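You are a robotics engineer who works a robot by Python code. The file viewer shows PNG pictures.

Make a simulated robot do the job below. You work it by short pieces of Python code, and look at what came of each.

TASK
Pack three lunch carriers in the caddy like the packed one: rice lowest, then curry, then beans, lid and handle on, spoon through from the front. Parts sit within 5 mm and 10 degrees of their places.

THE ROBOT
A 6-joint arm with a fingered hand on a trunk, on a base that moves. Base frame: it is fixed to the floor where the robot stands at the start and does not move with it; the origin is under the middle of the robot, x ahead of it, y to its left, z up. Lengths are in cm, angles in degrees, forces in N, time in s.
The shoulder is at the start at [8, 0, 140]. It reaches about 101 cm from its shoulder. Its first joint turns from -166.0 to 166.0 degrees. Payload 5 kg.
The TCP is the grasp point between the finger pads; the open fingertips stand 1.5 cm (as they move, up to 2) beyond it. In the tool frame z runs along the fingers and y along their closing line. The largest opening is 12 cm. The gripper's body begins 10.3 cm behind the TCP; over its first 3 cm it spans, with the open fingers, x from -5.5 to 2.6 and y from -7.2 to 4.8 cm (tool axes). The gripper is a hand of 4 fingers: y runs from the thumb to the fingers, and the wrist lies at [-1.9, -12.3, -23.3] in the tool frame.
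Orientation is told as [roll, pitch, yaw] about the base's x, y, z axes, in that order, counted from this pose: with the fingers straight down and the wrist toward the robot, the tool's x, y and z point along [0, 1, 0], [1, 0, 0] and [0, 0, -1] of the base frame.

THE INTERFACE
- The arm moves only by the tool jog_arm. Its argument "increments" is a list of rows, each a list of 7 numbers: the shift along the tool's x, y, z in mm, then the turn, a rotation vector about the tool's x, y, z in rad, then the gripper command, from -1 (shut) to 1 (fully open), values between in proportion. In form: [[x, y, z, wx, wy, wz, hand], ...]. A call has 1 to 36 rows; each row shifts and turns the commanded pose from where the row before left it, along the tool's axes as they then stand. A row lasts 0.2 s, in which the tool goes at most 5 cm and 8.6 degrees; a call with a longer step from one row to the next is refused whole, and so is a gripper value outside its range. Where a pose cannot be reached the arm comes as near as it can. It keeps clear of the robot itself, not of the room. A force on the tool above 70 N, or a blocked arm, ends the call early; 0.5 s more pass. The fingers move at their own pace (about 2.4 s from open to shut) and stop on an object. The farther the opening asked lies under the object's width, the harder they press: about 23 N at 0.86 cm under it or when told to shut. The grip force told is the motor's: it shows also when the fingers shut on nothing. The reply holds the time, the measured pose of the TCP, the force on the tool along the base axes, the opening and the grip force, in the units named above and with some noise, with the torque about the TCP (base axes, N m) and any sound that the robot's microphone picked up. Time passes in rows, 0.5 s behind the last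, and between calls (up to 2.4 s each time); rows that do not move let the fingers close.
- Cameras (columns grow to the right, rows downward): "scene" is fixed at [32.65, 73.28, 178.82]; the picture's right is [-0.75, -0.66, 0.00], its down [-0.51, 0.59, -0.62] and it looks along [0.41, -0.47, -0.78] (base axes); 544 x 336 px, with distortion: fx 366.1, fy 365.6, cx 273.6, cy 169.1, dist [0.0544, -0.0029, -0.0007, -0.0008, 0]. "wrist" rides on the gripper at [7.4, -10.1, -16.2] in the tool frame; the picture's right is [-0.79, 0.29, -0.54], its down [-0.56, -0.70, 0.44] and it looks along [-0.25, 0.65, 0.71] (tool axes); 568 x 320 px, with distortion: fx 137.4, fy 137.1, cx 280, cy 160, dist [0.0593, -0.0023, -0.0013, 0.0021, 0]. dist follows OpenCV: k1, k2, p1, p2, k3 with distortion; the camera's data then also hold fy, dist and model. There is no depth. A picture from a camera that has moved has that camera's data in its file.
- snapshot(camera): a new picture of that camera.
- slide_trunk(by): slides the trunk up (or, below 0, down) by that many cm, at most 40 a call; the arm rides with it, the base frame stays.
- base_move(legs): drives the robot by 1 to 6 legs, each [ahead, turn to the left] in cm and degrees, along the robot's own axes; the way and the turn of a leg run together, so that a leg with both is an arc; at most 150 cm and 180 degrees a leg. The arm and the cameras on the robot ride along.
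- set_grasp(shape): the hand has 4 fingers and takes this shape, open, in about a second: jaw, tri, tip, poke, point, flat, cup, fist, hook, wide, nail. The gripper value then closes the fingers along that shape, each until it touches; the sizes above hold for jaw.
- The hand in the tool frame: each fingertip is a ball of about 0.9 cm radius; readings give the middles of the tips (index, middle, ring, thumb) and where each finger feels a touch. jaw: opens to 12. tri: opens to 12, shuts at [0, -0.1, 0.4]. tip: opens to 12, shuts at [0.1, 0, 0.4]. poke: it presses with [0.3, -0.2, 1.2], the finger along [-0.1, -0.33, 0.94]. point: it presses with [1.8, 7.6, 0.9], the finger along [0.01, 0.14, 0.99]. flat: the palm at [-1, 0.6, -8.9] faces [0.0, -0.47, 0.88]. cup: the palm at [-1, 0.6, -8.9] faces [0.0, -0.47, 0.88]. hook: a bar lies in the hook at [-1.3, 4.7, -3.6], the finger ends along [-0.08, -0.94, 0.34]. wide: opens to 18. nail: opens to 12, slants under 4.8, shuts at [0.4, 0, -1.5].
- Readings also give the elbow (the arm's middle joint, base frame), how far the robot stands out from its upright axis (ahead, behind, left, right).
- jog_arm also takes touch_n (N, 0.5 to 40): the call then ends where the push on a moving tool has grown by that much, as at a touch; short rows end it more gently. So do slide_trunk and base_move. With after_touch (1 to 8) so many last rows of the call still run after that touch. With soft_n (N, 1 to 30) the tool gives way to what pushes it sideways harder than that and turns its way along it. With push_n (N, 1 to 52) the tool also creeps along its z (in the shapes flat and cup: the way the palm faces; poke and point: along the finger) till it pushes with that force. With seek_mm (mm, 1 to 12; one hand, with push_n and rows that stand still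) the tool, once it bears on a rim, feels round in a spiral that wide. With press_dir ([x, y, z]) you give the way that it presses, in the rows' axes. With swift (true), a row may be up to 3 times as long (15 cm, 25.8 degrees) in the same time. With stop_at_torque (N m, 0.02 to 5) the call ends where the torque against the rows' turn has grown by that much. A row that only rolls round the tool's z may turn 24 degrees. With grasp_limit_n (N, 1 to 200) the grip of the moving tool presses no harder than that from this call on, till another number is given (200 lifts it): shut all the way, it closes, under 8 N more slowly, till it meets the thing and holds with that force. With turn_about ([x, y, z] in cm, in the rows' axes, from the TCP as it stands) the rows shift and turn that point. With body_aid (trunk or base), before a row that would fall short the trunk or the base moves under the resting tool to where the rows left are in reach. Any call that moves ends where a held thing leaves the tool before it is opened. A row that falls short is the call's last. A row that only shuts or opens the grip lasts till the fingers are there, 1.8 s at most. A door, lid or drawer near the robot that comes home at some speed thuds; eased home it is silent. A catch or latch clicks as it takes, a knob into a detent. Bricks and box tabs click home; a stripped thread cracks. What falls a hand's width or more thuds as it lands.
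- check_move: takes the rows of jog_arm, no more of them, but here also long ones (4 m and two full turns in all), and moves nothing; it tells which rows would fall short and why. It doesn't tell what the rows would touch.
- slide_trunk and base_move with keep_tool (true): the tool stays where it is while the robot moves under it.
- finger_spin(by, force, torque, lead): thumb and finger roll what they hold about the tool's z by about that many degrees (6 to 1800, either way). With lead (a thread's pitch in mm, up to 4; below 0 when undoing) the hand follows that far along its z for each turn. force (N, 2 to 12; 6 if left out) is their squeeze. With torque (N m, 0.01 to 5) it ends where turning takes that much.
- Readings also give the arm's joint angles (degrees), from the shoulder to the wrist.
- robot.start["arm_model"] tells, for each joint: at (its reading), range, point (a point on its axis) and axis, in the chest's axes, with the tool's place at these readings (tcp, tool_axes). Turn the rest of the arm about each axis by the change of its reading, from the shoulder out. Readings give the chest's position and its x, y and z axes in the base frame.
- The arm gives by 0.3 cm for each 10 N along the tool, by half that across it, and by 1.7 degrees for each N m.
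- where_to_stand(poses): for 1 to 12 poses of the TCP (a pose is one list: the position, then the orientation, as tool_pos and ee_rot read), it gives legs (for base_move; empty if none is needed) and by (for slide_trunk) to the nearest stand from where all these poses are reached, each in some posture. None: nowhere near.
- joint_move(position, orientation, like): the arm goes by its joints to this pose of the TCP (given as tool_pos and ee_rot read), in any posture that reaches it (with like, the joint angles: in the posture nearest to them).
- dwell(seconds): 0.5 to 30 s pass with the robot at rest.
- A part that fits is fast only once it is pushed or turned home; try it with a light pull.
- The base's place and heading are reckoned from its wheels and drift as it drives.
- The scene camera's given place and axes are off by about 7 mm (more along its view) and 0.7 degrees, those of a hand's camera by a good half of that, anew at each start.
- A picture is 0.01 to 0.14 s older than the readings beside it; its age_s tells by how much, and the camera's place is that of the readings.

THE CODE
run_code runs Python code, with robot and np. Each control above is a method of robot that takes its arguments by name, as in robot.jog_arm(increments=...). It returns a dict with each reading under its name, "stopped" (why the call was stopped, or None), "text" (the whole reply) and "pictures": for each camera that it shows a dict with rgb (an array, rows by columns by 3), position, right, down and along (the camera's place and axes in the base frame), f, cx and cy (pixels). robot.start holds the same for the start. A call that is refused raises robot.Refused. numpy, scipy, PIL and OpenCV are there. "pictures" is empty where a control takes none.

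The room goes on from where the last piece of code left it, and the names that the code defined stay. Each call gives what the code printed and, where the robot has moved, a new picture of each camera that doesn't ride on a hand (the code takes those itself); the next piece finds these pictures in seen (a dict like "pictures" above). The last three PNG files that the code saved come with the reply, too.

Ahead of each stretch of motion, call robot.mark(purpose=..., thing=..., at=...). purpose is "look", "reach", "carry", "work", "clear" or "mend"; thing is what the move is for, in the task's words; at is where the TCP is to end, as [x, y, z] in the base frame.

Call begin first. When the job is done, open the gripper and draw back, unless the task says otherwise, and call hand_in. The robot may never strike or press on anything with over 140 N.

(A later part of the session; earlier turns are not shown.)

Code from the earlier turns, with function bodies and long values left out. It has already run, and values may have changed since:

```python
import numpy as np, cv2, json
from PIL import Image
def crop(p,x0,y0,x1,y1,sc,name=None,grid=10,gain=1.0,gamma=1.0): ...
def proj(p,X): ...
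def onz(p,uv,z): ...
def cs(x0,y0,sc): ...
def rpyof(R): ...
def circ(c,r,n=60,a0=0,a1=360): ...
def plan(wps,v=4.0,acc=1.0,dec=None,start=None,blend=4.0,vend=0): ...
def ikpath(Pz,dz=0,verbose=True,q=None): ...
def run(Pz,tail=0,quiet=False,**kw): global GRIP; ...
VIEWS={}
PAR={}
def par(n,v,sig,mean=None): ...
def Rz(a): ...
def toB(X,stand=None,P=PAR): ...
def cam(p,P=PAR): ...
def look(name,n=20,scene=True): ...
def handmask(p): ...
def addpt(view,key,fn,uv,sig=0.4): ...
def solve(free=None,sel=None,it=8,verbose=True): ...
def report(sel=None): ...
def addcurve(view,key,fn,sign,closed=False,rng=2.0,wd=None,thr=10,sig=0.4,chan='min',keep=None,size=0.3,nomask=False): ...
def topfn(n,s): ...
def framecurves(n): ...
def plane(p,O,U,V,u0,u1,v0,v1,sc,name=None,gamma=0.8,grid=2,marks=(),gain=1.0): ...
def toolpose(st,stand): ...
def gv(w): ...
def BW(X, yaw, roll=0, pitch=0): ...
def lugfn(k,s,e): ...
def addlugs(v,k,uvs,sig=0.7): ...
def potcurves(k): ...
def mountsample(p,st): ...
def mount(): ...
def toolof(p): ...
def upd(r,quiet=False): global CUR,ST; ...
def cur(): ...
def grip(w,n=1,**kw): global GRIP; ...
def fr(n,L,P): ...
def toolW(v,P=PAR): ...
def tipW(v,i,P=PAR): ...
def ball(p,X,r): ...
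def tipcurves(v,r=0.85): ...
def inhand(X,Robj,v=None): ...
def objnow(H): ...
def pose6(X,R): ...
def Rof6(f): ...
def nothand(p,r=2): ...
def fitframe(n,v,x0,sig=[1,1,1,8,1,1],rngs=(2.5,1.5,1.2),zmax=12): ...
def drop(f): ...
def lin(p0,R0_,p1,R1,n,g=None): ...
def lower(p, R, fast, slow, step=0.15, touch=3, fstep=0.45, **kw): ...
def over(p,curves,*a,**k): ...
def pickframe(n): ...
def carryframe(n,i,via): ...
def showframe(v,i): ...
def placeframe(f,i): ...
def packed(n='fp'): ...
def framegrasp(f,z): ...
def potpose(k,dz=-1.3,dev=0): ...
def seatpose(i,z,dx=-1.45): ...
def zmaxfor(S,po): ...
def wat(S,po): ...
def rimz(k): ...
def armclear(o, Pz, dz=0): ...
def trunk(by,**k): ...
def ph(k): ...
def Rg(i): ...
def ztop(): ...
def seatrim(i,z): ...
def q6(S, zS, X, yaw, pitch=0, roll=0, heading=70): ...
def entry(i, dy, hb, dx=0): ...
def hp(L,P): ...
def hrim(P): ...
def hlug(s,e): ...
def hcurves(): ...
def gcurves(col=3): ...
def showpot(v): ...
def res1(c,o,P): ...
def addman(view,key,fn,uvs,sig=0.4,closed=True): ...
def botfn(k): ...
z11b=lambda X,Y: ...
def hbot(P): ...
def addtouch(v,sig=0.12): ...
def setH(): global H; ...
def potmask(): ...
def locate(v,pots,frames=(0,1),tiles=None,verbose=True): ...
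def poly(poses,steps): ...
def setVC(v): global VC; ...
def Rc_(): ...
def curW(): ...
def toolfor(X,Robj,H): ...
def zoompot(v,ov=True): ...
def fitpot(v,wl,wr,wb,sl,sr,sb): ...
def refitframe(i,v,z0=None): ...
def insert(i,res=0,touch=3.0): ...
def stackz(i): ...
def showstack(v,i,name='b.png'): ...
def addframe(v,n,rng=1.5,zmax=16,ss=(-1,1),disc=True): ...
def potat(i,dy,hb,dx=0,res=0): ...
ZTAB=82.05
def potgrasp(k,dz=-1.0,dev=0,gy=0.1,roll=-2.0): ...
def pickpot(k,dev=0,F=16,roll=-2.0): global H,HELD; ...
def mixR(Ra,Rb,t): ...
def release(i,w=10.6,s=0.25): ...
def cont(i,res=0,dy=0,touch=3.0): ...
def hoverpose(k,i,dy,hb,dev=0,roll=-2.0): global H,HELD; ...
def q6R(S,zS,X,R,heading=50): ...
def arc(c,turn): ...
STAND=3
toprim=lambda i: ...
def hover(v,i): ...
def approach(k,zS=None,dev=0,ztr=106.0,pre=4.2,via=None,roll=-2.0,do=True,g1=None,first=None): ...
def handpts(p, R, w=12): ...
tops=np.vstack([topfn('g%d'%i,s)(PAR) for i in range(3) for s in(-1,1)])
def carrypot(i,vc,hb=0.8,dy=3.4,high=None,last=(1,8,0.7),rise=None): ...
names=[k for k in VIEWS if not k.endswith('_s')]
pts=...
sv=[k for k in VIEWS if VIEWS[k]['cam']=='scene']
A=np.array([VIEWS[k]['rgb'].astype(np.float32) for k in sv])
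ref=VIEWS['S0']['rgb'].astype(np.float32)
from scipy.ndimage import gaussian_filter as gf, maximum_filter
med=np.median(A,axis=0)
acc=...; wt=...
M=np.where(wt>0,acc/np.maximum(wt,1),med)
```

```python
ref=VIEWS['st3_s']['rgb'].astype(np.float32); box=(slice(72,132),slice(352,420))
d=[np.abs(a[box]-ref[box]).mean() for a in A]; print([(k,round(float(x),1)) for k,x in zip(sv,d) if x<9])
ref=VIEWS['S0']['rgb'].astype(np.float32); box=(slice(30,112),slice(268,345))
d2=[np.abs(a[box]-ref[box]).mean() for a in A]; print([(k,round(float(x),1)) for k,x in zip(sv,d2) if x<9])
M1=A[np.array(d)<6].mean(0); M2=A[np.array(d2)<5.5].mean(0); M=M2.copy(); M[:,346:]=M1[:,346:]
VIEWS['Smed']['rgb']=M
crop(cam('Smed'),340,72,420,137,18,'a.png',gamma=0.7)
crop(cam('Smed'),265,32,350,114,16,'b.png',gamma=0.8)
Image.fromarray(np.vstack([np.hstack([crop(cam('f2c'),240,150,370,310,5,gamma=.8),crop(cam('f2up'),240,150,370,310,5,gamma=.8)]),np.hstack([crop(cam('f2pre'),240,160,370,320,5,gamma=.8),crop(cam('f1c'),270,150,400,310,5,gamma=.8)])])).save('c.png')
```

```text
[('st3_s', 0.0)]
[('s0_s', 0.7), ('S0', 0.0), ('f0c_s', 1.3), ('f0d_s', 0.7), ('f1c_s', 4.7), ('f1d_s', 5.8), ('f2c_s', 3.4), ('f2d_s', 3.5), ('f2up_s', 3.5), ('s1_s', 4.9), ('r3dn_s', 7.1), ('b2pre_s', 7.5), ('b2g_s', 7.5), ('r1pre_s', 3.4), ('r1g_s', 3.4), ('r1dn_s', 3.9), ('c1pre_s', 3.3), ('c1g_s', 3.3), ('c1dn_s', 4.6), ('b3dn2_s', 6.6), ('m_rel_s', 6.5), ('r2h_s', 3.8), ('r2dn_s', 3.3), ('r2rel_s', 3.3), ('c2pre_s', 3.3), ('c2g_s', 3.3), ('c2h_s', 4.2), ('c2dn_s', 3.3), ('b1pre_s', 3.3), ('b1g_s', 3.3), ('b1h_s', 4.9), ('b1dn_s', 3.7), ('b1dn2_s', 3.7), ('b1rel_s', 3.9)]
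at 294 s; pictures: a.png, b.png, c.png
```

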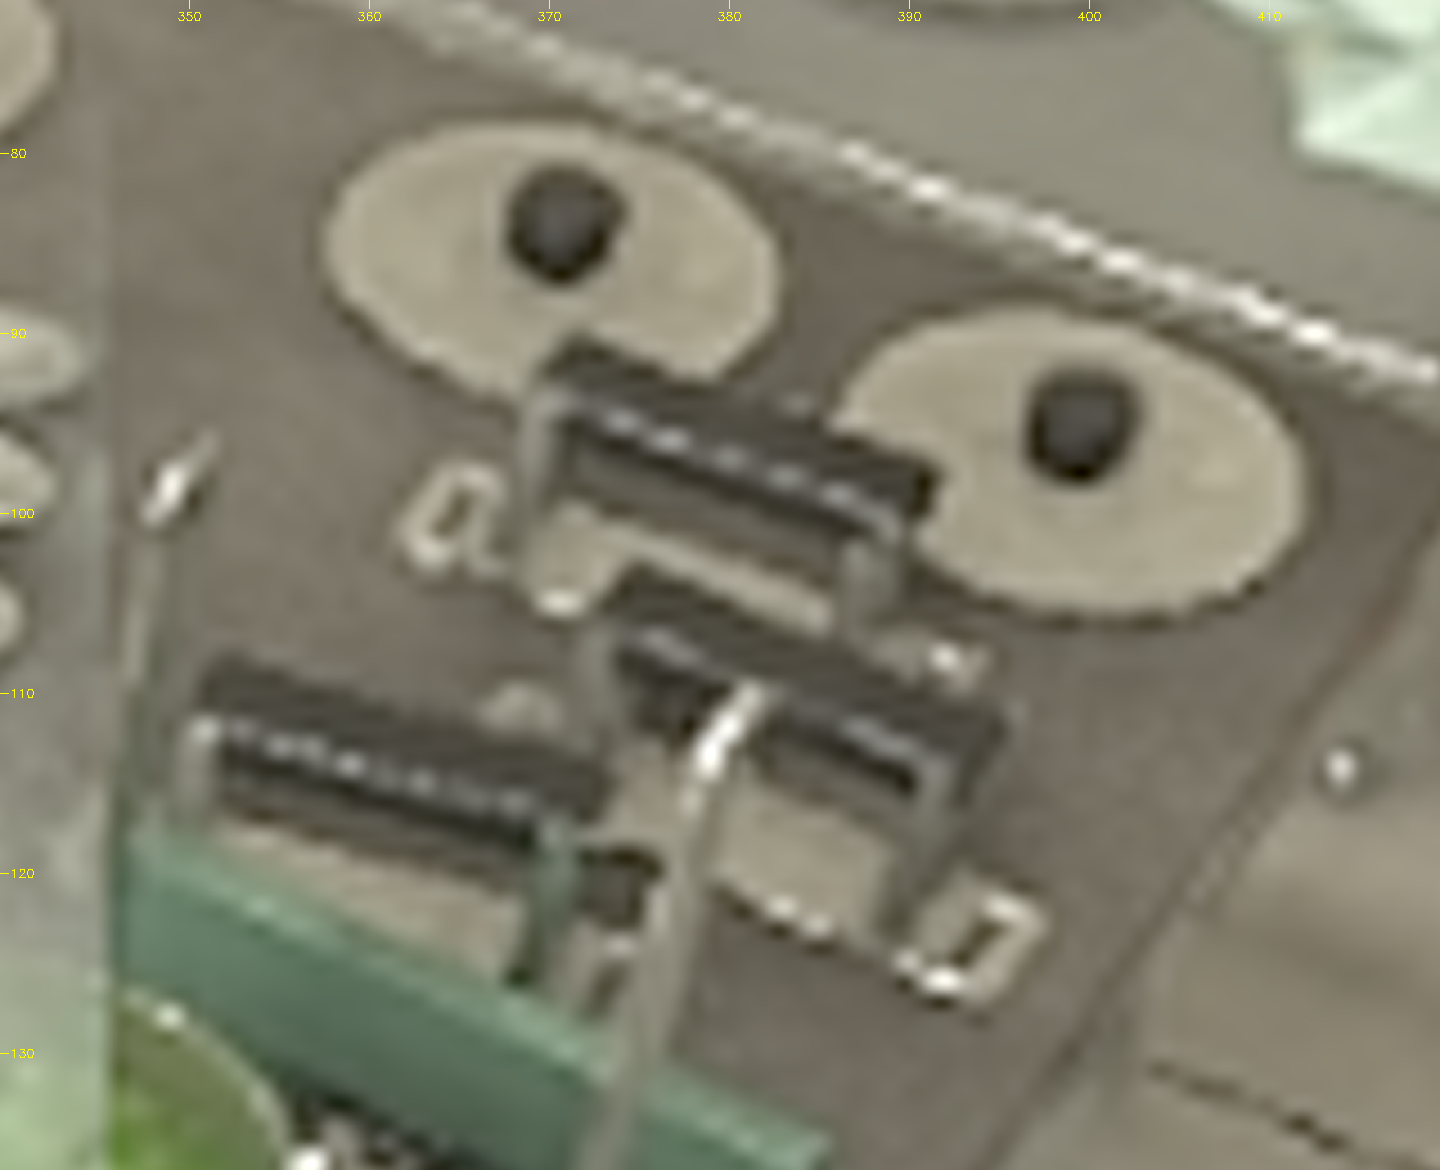

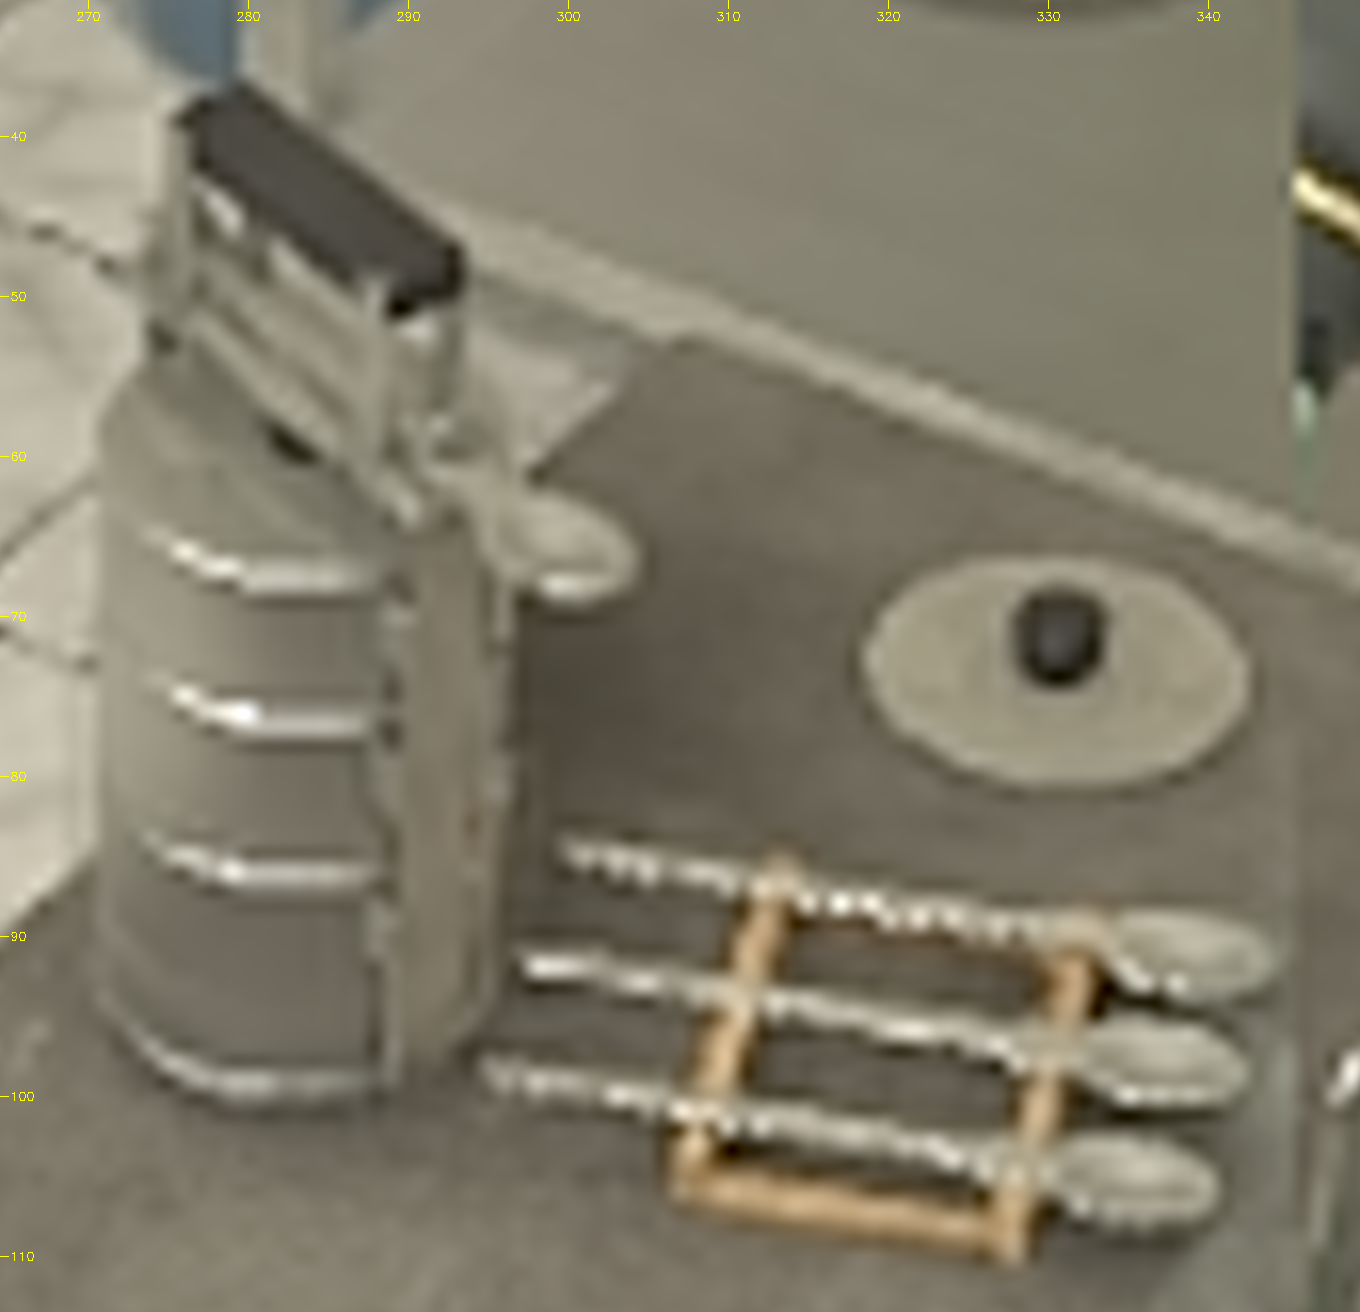

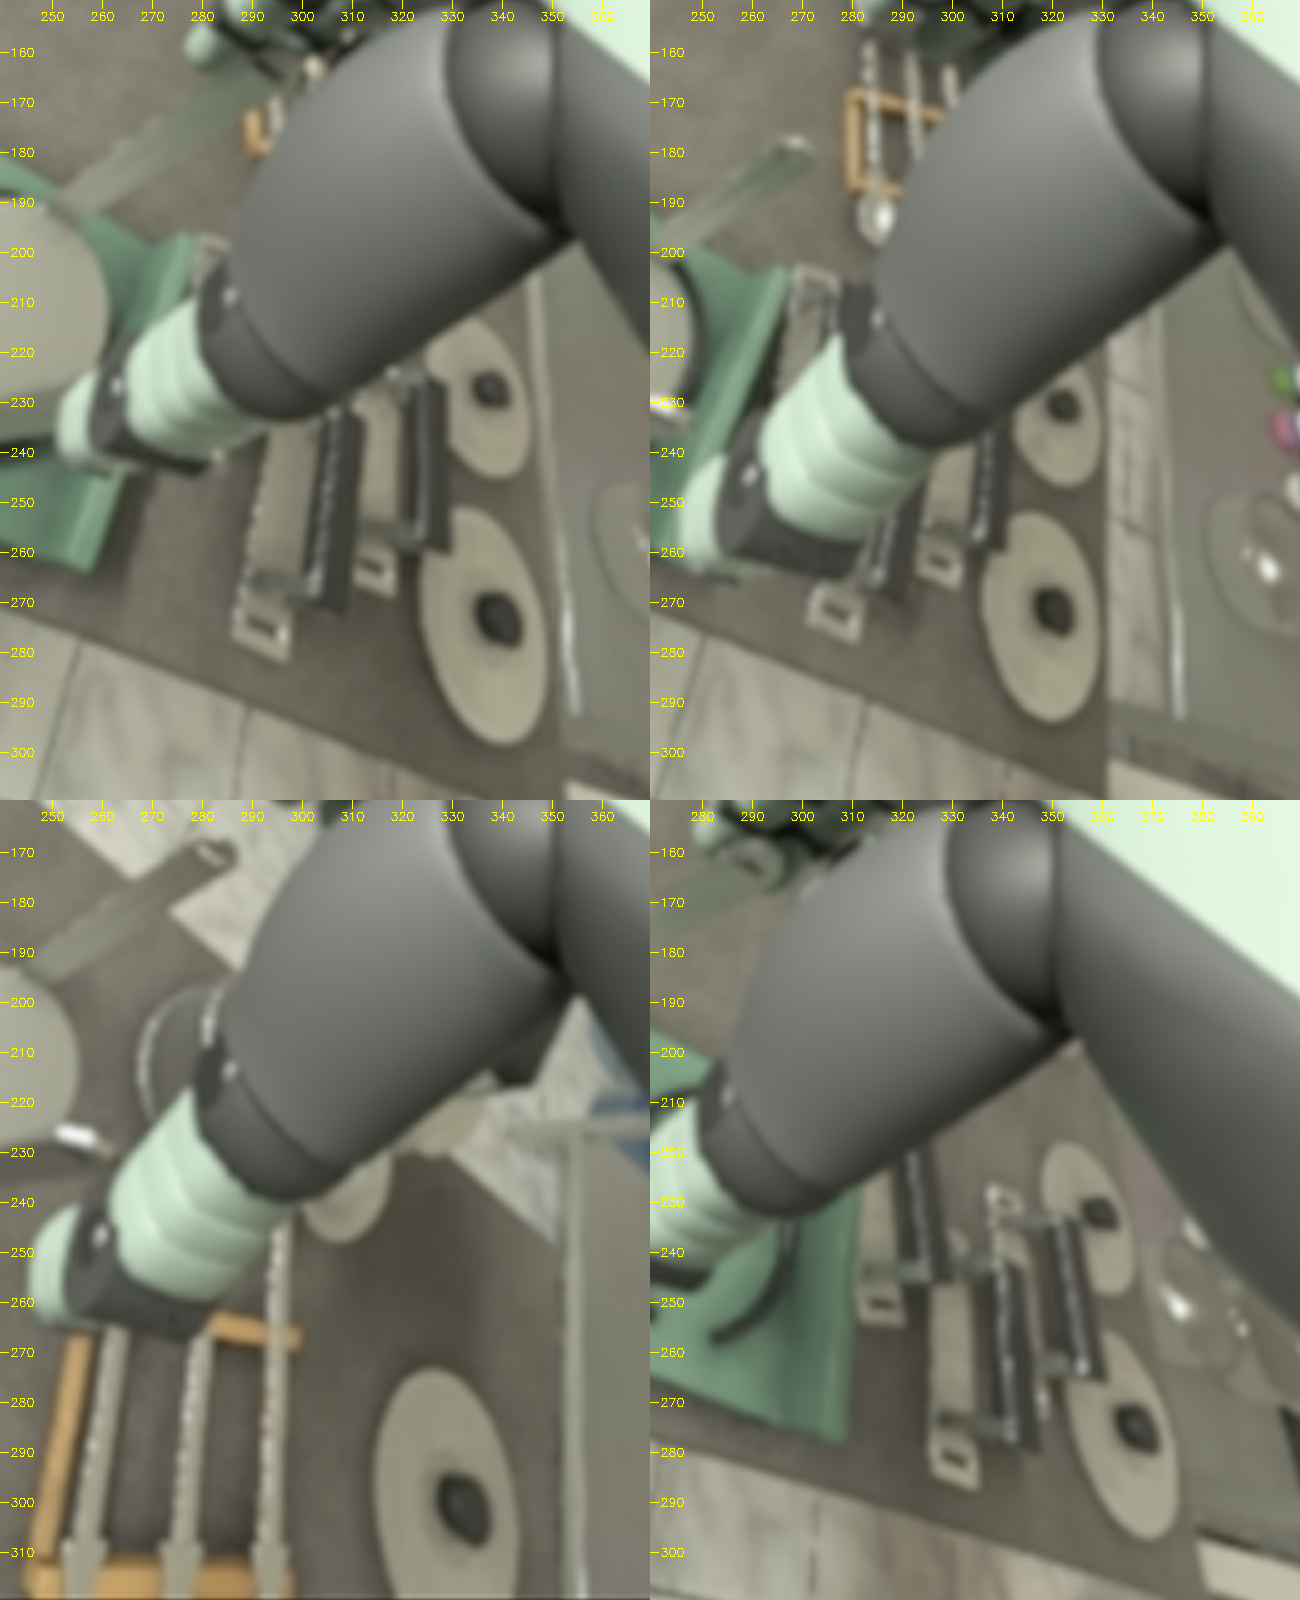

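```python
S=cam('Smed')
for k,u in zip('ABC',[(330.6,73.4),(370.1,85.7),(399,97.5)]):
    X=onz(S,u,82.6); X=np.ravel(X); par('l'+k,X[:2],[1,1]); print(X)
par('ld',[82.6,5.0],[.5,.3])
lidfn=lambda k:(lambda P: circ([*P[k],P['ld'][0]],P['ld'][1],48))
LV=['Smed','s0','f2c','f2d','f2up','f2pre','f1c','f1d']
for rng in(2,1.3):
    for v in LV:
        for k in('lA','lB','lC'):
            addcurve(v,k,lidfn(k),0,True,rng=rng,chan='r',thr=12,sig=0.5)
    solve(['lA','lB','lC','ld'],verbose=rng==1.3)
report(lambda k:k[1] in('lA','lB','lC'))
# knob: dark blob outline
def blob(v,u0,r=9):
    p=cam(v); g=p['rgb'].astype(float)[...,0]; from scipy.ndimage import map_coordinates as mc
    out=[]
    for a in np.radians(np.arange(0,360,15)):
        t=np.arange(0,r,0.05); q=np.array(u0)+t[:,None]*[np.cos(a),np.sin(a)]; pr=mc(g,q[:,::-1].T,order=3,mode='nearest')
        lo=pr[:40].min(); i0=np.argmax(pr>lo+50); hi=pr[i0:i0+50].max(); lo=pr[max(0,i0-40):i0+1].min(); j=max(0,i0-40)+np.argmax(pr[max(0,i0-40):]>(lo+hi)/2)
        out.append(q[j])
    return np.array(out)
KB=[]
for v in LV:
    for k in('lA','lB','lC'):
        c=cam(v); X=np.r_[PAR[k],83.5]; u=proj(c,X)[0]
        if not(10<u[0]<555 and 10<u[1]<310): continue
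        if c['cam']=='wrist' and handmask(None)[int(u[1]),int(u[0])]: continue
        b=blob(v,u,12); KB.append((v,k,b))
from scipy.optimize import least_squares
def ksil(k,x):
    r,z0,z1,bv=x; C=PAR[k]
    return np.vstack([circ([*C,z0],r,24),circ([*C,z1-bv],r,24),circ([*C,z1-0.3*bv],r-0.3*bv,24),circ([*C,z1],r-bv,24)])
def kres(x):
    out=[]
    for v,k,b in KB:
        U=proj(cam(v),ksil(k,x)); h=cv2.convexHull(U.astype(np.float32))
        out+=[cv2.pointPolygonTest(h,(float(q[0]),float(q[1])),True) for q in b]
    return np.array(out)
o=least_squares(kres,[1.0,82.8,84.2,0.3],diff_step=1e-4,x_scale=0.1,loss='soft_l1',f_scale=0.3); print(o.x,np.median(np.abs(o.fun)),[(v,k) for v,k,b in KB])
ims=[]
for v,k in(('Smed','lA'),('f2pre','lA'),('f2c','lC'),('s0','lB')):
    u=np.round(proj(cam(v),[*PAR[k],83])[0]).astype(int); u[1]=min(u[1],296)
    ims.append(over(cam(v),[lidfn(k)(PAR)]+[(c,1) for c in np.split(ksil(k,o.x),4)[::3]],(u[0]-20,u[1]-24,u[0]+20,u[1]+24),12))
Image.fromarray(np.hstack(ims)).save('a.png')
```

```text
[102.23 -42.79  82.6 ]
[ 85.01 -46.75  82.6 ]
[ 72.29 -47.86  82.6 ]
lA [102.26 -42.73] +- [0.04 0.05]
lB [ 84.82 -46.52] +- [0.03 0.05]
lC [ 72.46 -47.91] +- [0.02 0.05]
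ld [82.75  5.07] +- [0.04 0.01]
('Smed', 'lA') 48 med 0.11 rms 0.15 
('Smed', 'lB') 46 med 0.13 rms 0.25 
('Smed', 'lC') 45 med 0.08 rms 0.26 
('s0', 'lA') 48 med 0.11 rms 0.16 
('s0', 'lB') 48 med 0.13 rms 0.17 
('s0', 'lC') 26 med 0.13 rms 0.20 
('f2c', 'lB') 31 med 0.25 rms 0.37 
('f2c', 'lC') 44 med 0.18 rms 0.30 
('f2d', 'lB') 36 med 0.13 rms 0.20 
('f2d', 'lC') 46 med 0.15 rms 0.25 
('f2up', 'lB') 27 med 0.18 rms 0.32 
('f2up', 'lC') 45 med 0.18 rms 0.20 
('f2pre', 'lA') 33 med 0.07 rms 0.10 
('f1c', 'lB') 41 med 0.13 rms 0.25 
('f1c', 'lC') 42 med 0.19 rms 0.30 
('f1d', 'lA') 4 med 0.21 rms 0.21 
('f1d', 'lB') 42 med 0.39 rms 0.44 
('f1d', 'lC') 39 med 0.38 rms 0.54 
[ 1.16 82.96 84.41  0.01] 0.18343803734311093 [('Smed', 'lA'), ('Smed', 'lB'), ('Smed', 'lC'), ('s0', 'lA'), ('s0', 'lB'), ('s0', 'lC'), ('f2c', 'lB'), ('f2c', 'lC'), ('f2d', 'lB'), ('f2d', 'lC'), ('f2up', 'lB'), ('f2up', 'lC'), ('f2pre', 'lA'), ('f1c', 'lB'), ('f1c', 'lC'), ('f1d', 'lB'), ('f1d', 'lC')]
at 294 s; pictures: a.png
```

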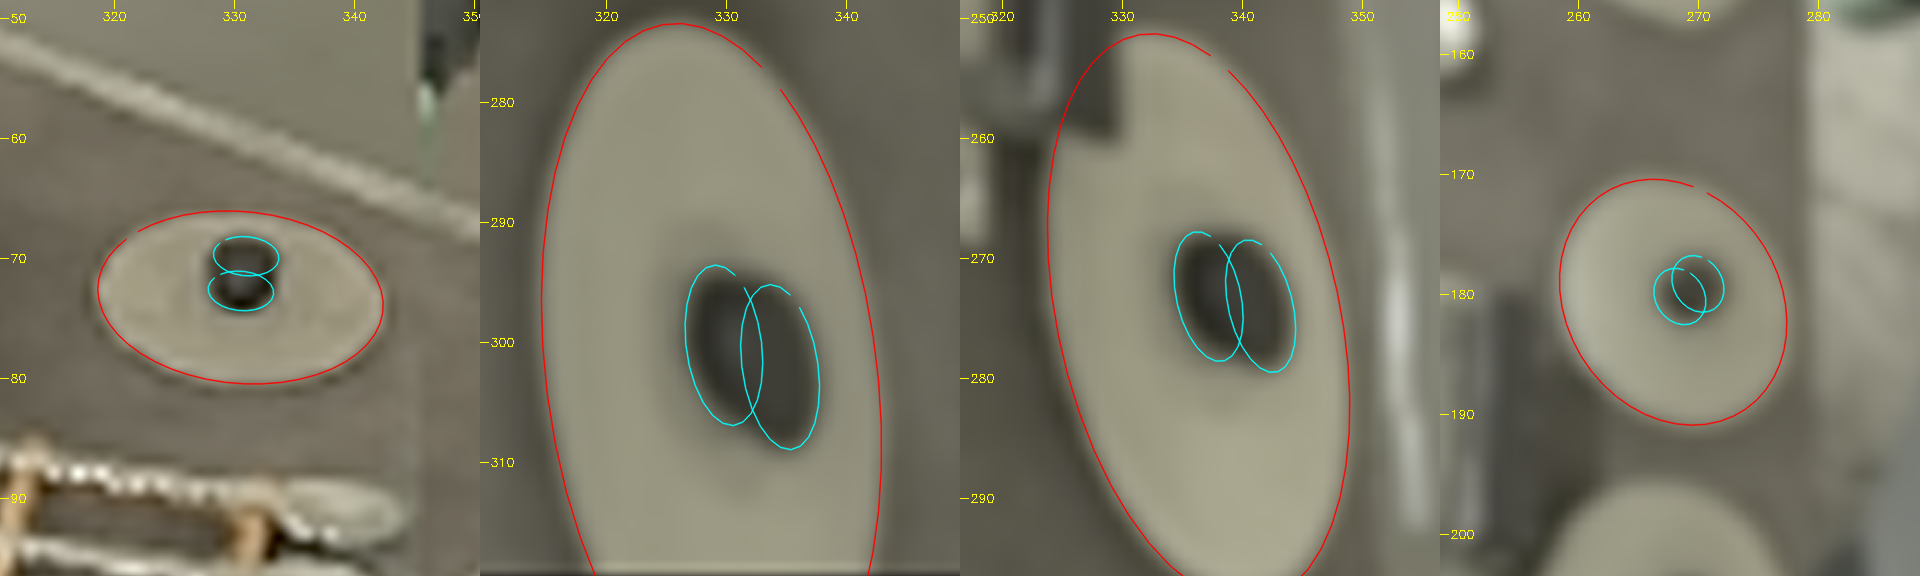

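```python
def hx(n,L,P):
    f=P[n]; L=np.atleast_2d(np.array(L,float))
    if len(f)==6: return L@Rof6(f).T+f[:3]
    return L@Rz(f[2]).T+[f[0],f[1],ZTAB]
# hd: plate half length, half width, top; bar half length, half width, top; slot place
par('hd',[6.3,1.7,0.35,4.3,1.3,5.5,5.41],[.5,.4,.15,.5,.4,1,.1])
par('hA',[76,-26,15],[3,3,15]); par('hB',[70.5,-33,2],[3,3,15]); par('hC',[77,-39,10],[3,3,15])
pc=lambda n,s,e:(lambda P:hx(n,[s*P['hd'][0],e*P['hd'][1],P['hd'][2]],P))
bc=lambda n,s,e:(lambda P:hx(n,[s*P['hd'][3],e*P['hd'][4],P['hd'][5]],P))
sc_=lambda n,s:(lambda P:hx(n,[s*P['hd'][6],0,P['hd'][2]],P))
def addH(v,n,z,pl={},br={},sl={},sig=0.6):
    for (s,e),q in pl.items(): addpt(v,n+'p%d%d'%(s,e),pc(n,s,e),z(*q),sig)
    for (s,e),q in br.items(): addpt(v,n+'b%d%d'%(s,e),bc(n,s,e),z(*q),sig)
    for s,q in sl.items(): addpt(v,n+'s%d'%s,sc_(n,s),z(*q),sig)
for v in('b1dn','b1dn2','b1rel','c2dn','r2dn','r2rel'): PAR['v_'+v][:]=PAR['v_b1h']
z=cs(180,235,10); addH('b1dn','hA',z,{(-1,1):(228,483),(-1,-1):(183,757),(1,1):(843,314)},{(-1,1):(415,535),(-1,-1):(392,757),(1,1):(872,410),(1,-1):(880,567)},{-1:(269,597)})
z=cs(340,72,18)
addH('Smed','hB',z,{(-1,1):(975,1003),(-1,-1):(1050,925)},{(1,-1):(635,565),(1,1):(597,622),(-1,-1):(1010,715),(-1,1):(945,765)},{-1:(977,943)})
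addH('Smed','hC',z,{},{(1,-1):(575,340),(1,1):(540,392),(-1,-1):(943,470),(-1,1):(895,520)},{1:(455,515)})
addH('Smed','hA',z,{},{(1,-1):(225,655),(1,1):(195,728),(-1,-1):(612,772),(-1,1):(570,825)})
z=cs(180,60,8)
addH('s0','hA',z,{(-1,1):(243,1135),(-1,-1):(330,1135),(1,1):(258,872)},{(1,1):(298,876),(1,-1):(345,878),(-1,-1):(345,1062),(-1,1):(293,1062)})
addH('s0','hB',z,{(-1,1):(353,1280),(-1,-1):(430,1283),(1,1):(408,1006)},{(1,1):(450,1020),(1,-1):(490,1028),(-1,-1):(460,1222),(-1,1):(422,1222)})
addH('s0','hC',z,{(-1,1):(512,1193),(-1,-1):(580,1195),(1,1):(530,953)},{(1,1):(580,962),(1,-1):(612,965),(-1,-1):(618,1135),(-1,1):(578,1135)})
solve(['hA','hB','hC','hd'])
def rect(a,b,z,n=1): return np.array([[a,b,z],[-a,b,z],[-a,-b,z],[a,-b,z],[a,b,z]],float)
def hcurves(n,P=PAR):
    d=P['hd']; return [hx(n,rect(d[0],d[1],d[2]),P),(hx(n,rect(d[3],d[4],d[5]),P),1)]+[(hx(n,rect(0.25,1.15,d[2])+[s*d[6],0,0],P),2) for s in(-1,1)]
allh=lambda: sum([hcurves(n) for n in('hA','hB','hC')],[])
over(cam('Smed'),allh(),(340,80,410,135),18,'a.png'); over(cam('b1dn'),allh(),(185,255,285,320),14,'b.png'); over(cam('f1c'),allh(),(300,215,380,295),14,'c.png')
```

```text
hA [ 75.95 -25.8   16.95] +- [0.06 0.03 0.34]
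hB [ 71.55 -33.08   5.24] +- [0.07 0.09 0.83]
hC [ 76.47 -38.86   9.84] +- [0.08 0.11 1.01]
hd [6.22 1.69 0.14 4.23 1.1  4.94 5.38] +- [0.06 0.04 0.11 0.04 0.04 0.1  0.07]
at 294 s; pictures: a.png, b.png, c.png
```

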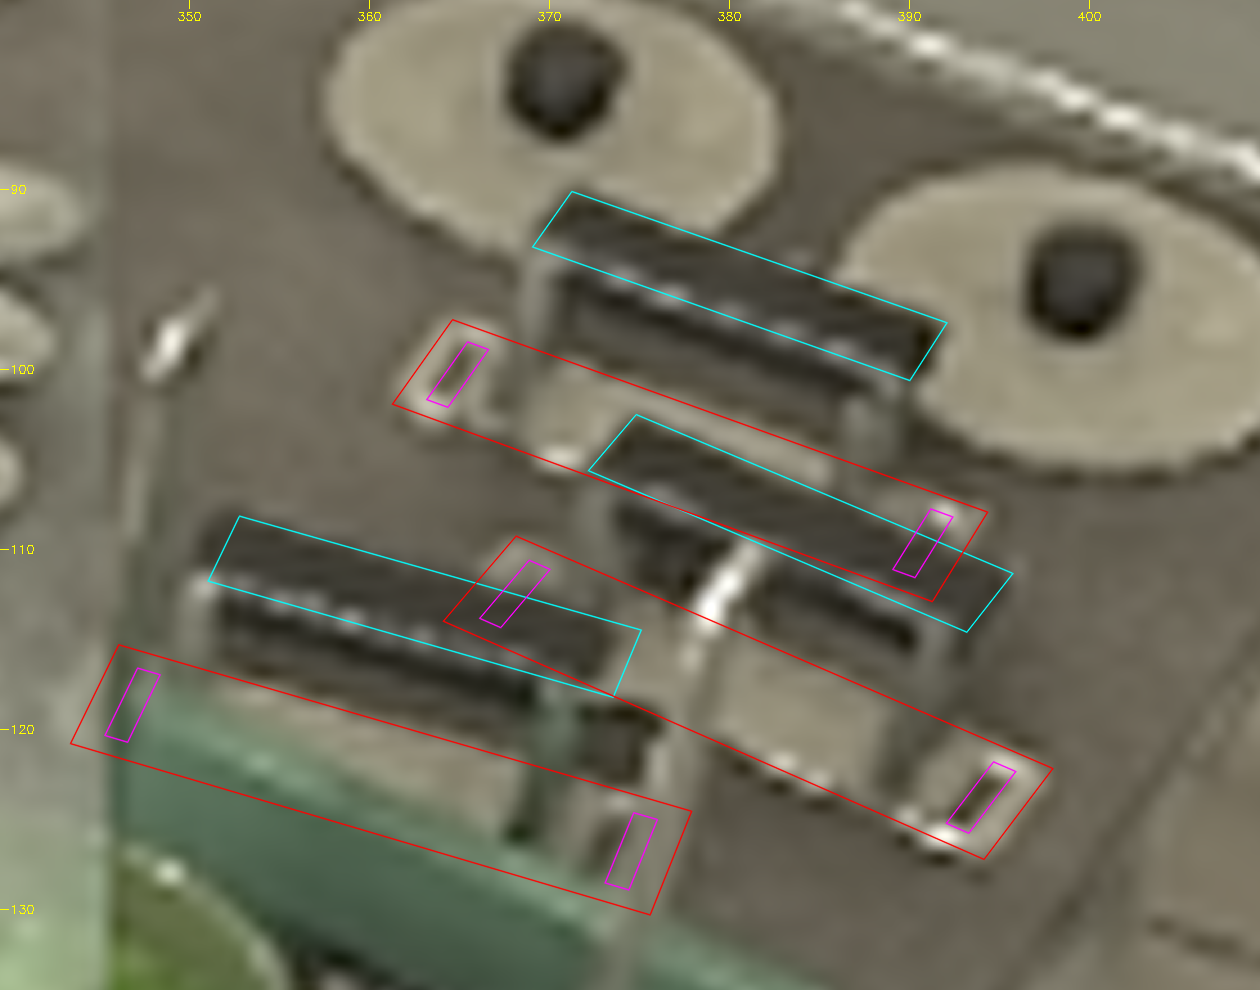

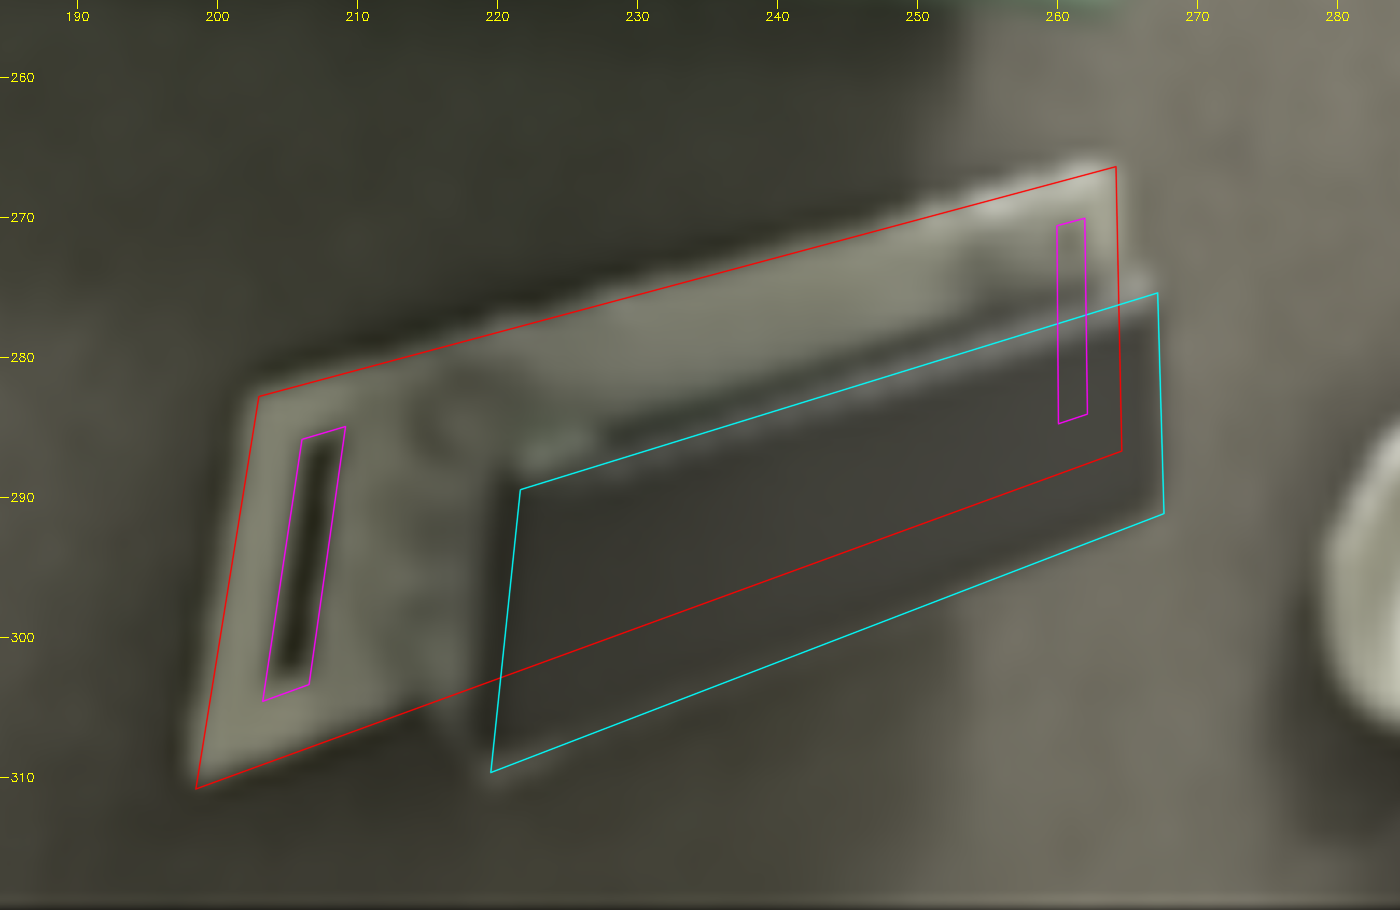

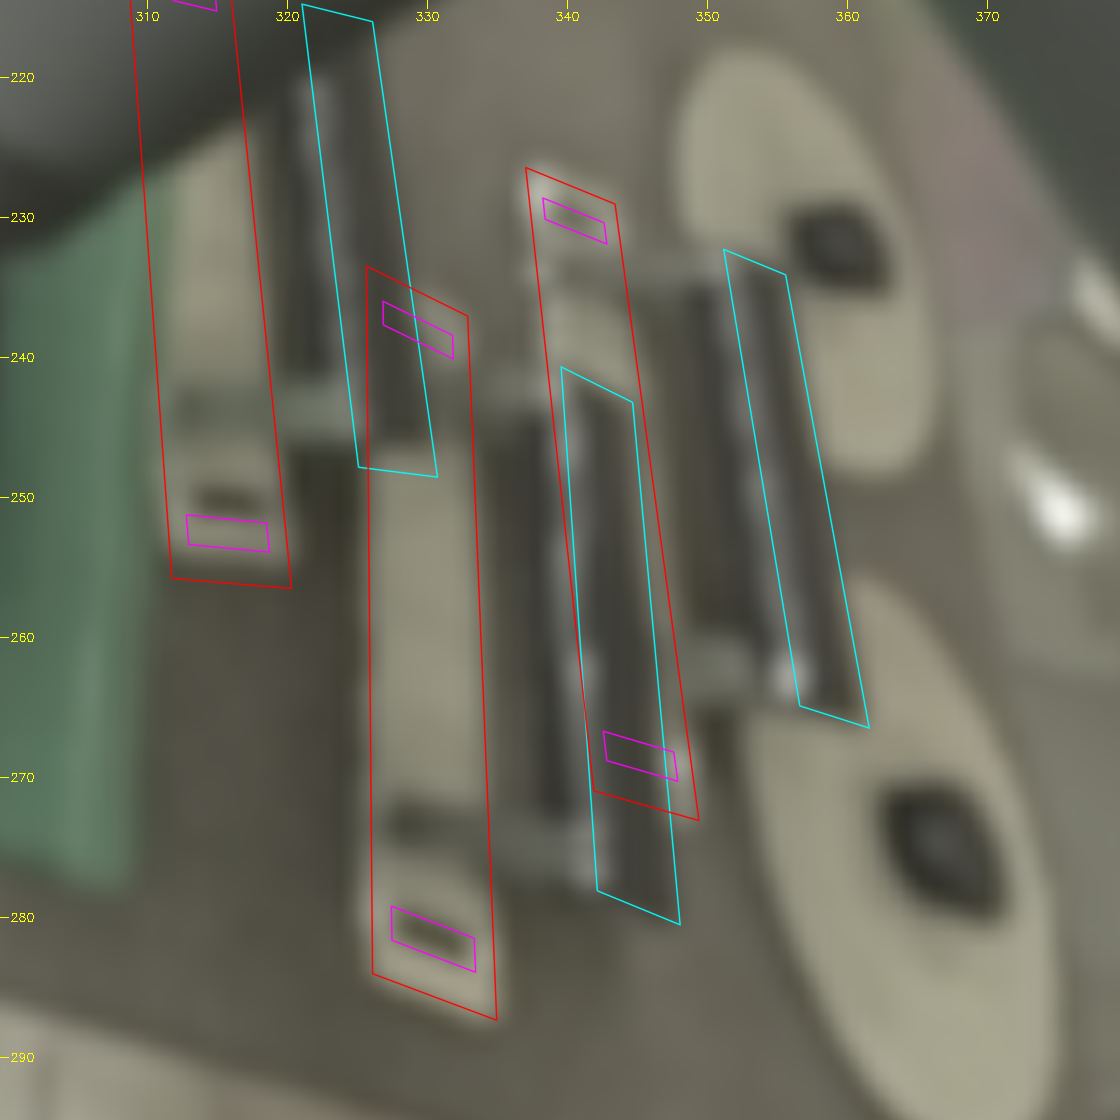

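```python
ims=[over(cam(v),hcurves('hA'),(338,98,385,133),10) for v in('S0','st3_s','c2h_s','b1pre_s','b1dn2_s','b1rel_s')]
Image.fromarray(np.vstack([np.hstack(ims[:3]),np.hstack(ims[3:])])).save('a.png')
ims=[over(cam(v),hcurves('hA')+gcurves(2),(170,230,300,320),6) for v in('b1h','b1dn2','c2dn','r2dn')]
Image.fromarray(np.vstack([np.hstack(ims[:2]),np.hstack(ims[2:])])).save('b.png')
print(PAR['v_b1h'],VIEWS['b1dn']['st']['tool_pos'],VIEWS['b1dn']['stand'])
```

```text
[-0.02 -0.02 -0.04 -0.04  0.01 -0.12] [71.04, -14.64, 102.24] 3
at 294 s; pictures: a.png, b.png
```

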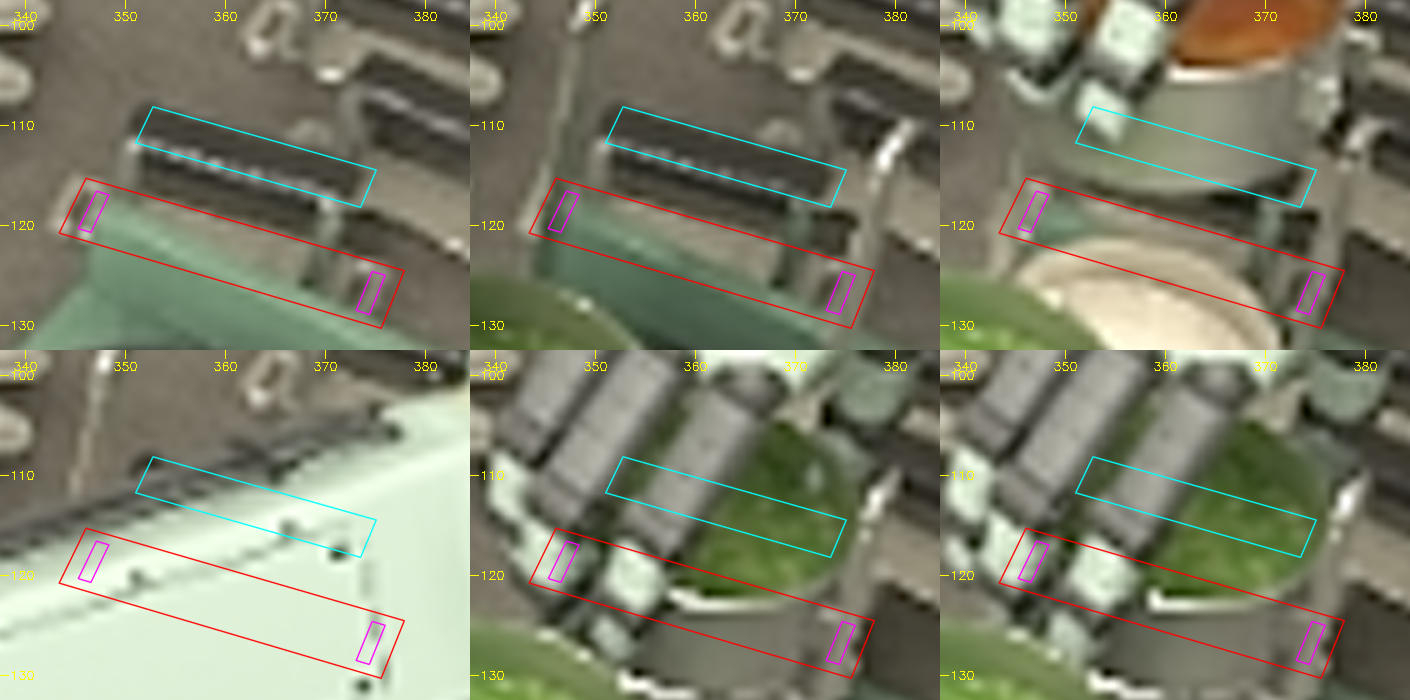

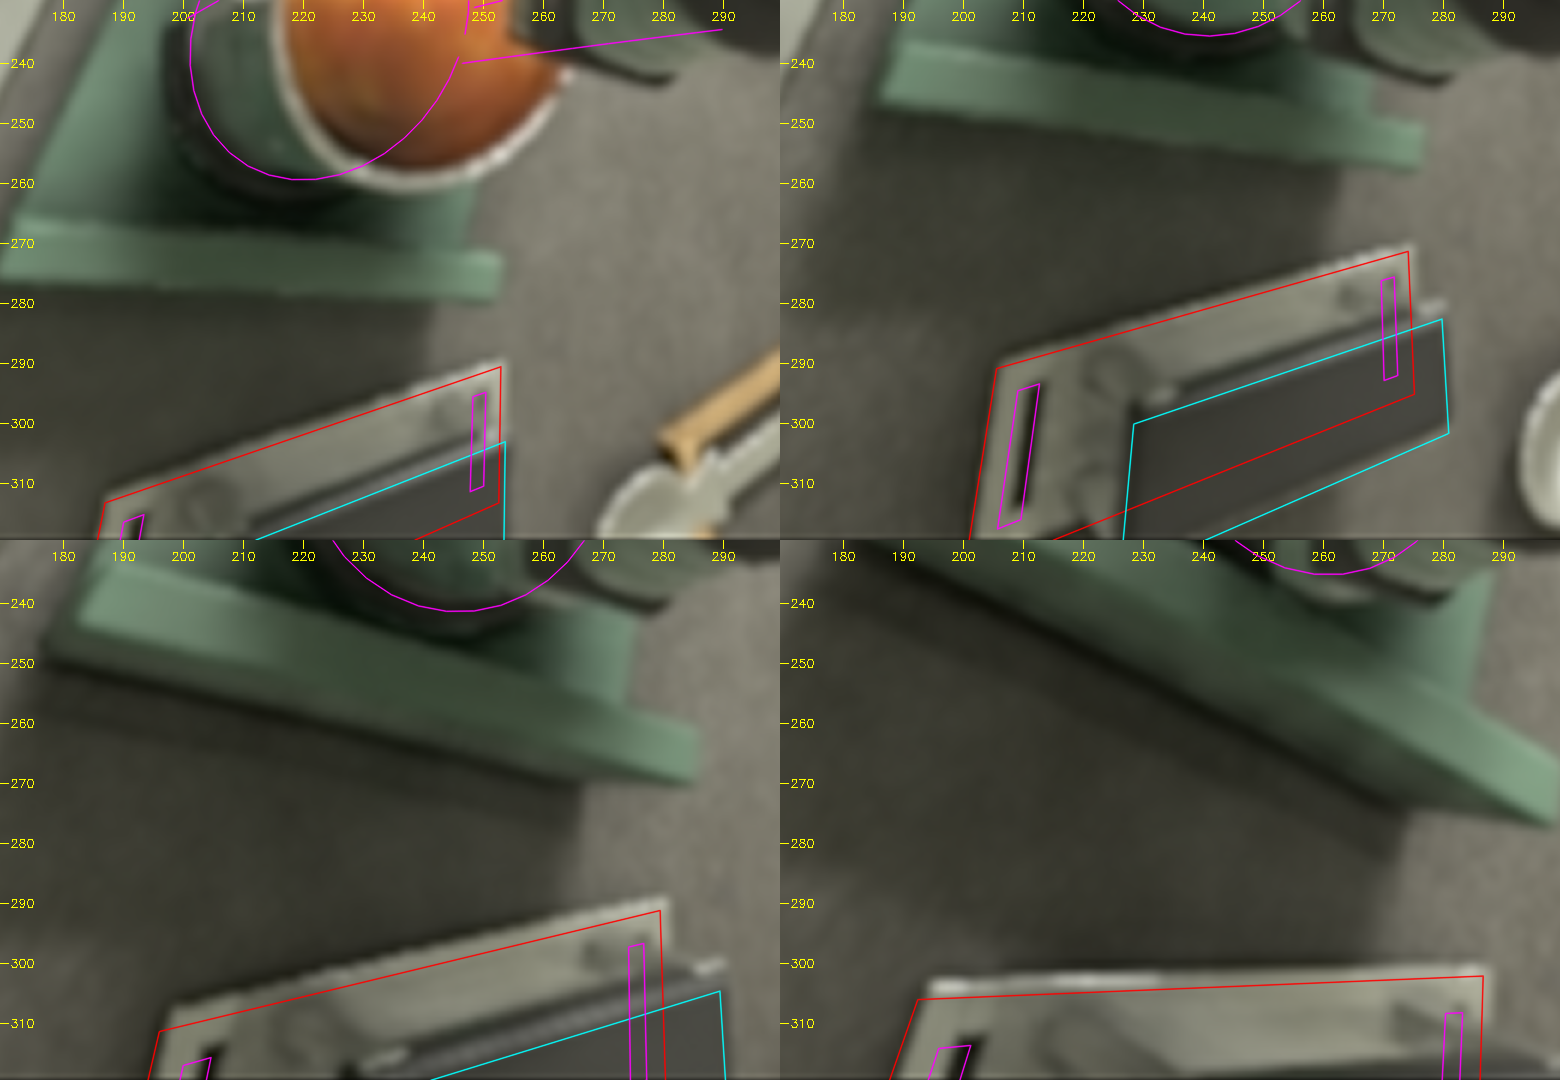

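```python
drop(lambda k:k[0]=='b1dn' and k[1].startswith('hA')); solve(['hA','hB','hC','hd'])
ZL=84.35
def lidpose(k,yaw,z):
    p,R=BW([0,0,0],yaw); Rw=Rz(PAR['T%d'%STAND][2])@R
    return toB(np.r_[PAR[k],z]-Rw@[-0.3,0.15,0]),R
p,R=lidpose('lB',22,ZL+6); p0,Rc=cur()
Pz=plan([(np.r_[p0[:2]+[0.05,-0.4],106.5],Rc,gv(11.6),1.5),(np.r_[p0[:2]+(p[:2]-p0[:2])*0.45,105],mixR(Rc,R,0.5),gv(12),7),(p+[0,0,3],R,None,3),(p,R,None)],v=4.5,acc=0.7,dec=0.8)
o=ikpath(Pz); print(armclear(o,Pz))
for q,Rq,g in Pz:
    X=handpts(q,Rq); d=np.linalg.norm(X[:,None,:2]-tops[None,:,:2],axis=2); dd=np.hypot(d,np.maximum(0,X[:,2:]-102.7)); print(q.round(1),round(rpyof(Rq)[2]),dd.min().round(1),end=' | ')
for k in('lA','lB','lC'):
    q,Rq=lidpose(k,22,ZL); ikpath([(q,Rq,0)]*2,q=o[-1,:7])
robot.mark(purpose='reach',thing='lid',at=lidpose('lB',22,ZL)[0].round(1).tolist())
run(Pz)
r=upd(robot.set_grasp(shape='tri')); WMAX=12; GRIP=1.0; print(r['fingertips'])
look('lBpre'); crop(cam('lBpre'),0,0,568,320,3,'a.png')
```

```text
hA [ 76.41 -25.74  16.57] +- [0.08 0.08 0.82]
hB [ 71.56 -33.11   5.13] +- [0.07 0.09 0.83]
hC [ 76.47 -38.86   9.75] +- [0.08 0.11 1.  ]
hd [6.19 1.75 0.19 4.17 0.98 4.93 5.41] +- [0.07 0.08 0.11 0.05 0.06 0.11 0.09]
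rows 18 ikerr 0.00 qmin [  28.   -9.    0.   87.   30. -104.  -69.] qmax [ 68.   6.   0. 126.  36. -72. -56.] dq 6.0 elbow zmin [ 39. -32. 115.]
(np.float64(21.6), array([ 36., -31., 115.]))
[ 71.3 -14.8  97.3] 81 5.0 | [ 71.3 -14.8  97.7] 81 5.0 | [ 71.3 -14.8  98.7] 81 4.9 | [ 71.3 -14.9 100.3] 81 4.9 | [ 71.3 -15.  102.6] 81 4.8 | [ 71.3 -15.1 105.4] 81 5.0 | [ 72.5 -17.8 106.2] 76 3.1 | [ 74.  -21.3 105.9] 68 2.4 | [ 75.7 -24.9 105.4] 61 4.5 | [ 77.4 -28.7 104.5] 54 9.0 | [ 79.  -32.4 103. ] 47 13.7 | [ 80.5 -35.8 101. ] 41 18.1 | [ 81.9 -39.2  98.8] 36 22.5 | [ 83.3 -42.3  96.8] 31 26.1 | [ 84.4 -44.9  95.1] 26 27.4 | [ 85.2 -46.7  93.5] 24 28.3 | [ 85.6 -47.5  91.9] 22 28.6 | [ 85.6 -47.6  90.8] 22 28.5 | [ 85.6 -47.6  90.4] 22 28.5 | rows 1 ikerr 0.00 qmin [ 55.  36.   0.  29.  37. -42. -64.] qmax [ 55.  36.   0.  29.  37. -42. -64.] dq 0.0 elbow zmin [ 65. -41. 126.]
rows 1 ikerr 0.01 qmin [ 68.   7.   0.  75.  33. -63. -64.] qmax [ 68.   7.   0.  75.  33. -63. -64.] dq 0.0 elbow zmin [ 47. -36. 116.]
rows 1 ikerr 0.00 qmin [ 82.  -5.   0.  89.  36. -72. -75.] qmax [ 82.  -5.   0.  89.  36. -72. -75.] dq 0.0 elbow zmin [ 39. -32. 115.]
t 297.7 pos [ 85.53 -47.61  90.42] rot [-0.17  0.29 22.36] F [0.3, 1.2, -0.5] M [0.0, -0.01, -0.01] w 12.08 0.0 q [68.1, 5.9, 0.0, 87.2, 30.5, -72.0, -58.4] chest [32.68, -36.4, 156.0]  
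t 298.6 pos [ 85.51 -47.59  90.43] rot [-0.19  0.27 22.34] F [-0.7, 0.1, -0.6] M [0.0, 0.0, 0.03] w 11.55 0.1 q [68.1, 5.9, 0.0, 87.3, 30.5, -72.0, -58.4] chest [32.67, -36.39, 156.0]  
[[1.15, 6.93, 0.36], [-1.19, 6.87, 0.48], [-3.34, -0.87, -6.12], [-0.04, -7.0, 0.14]]
at 299 s; pictures: scene, a.png
```

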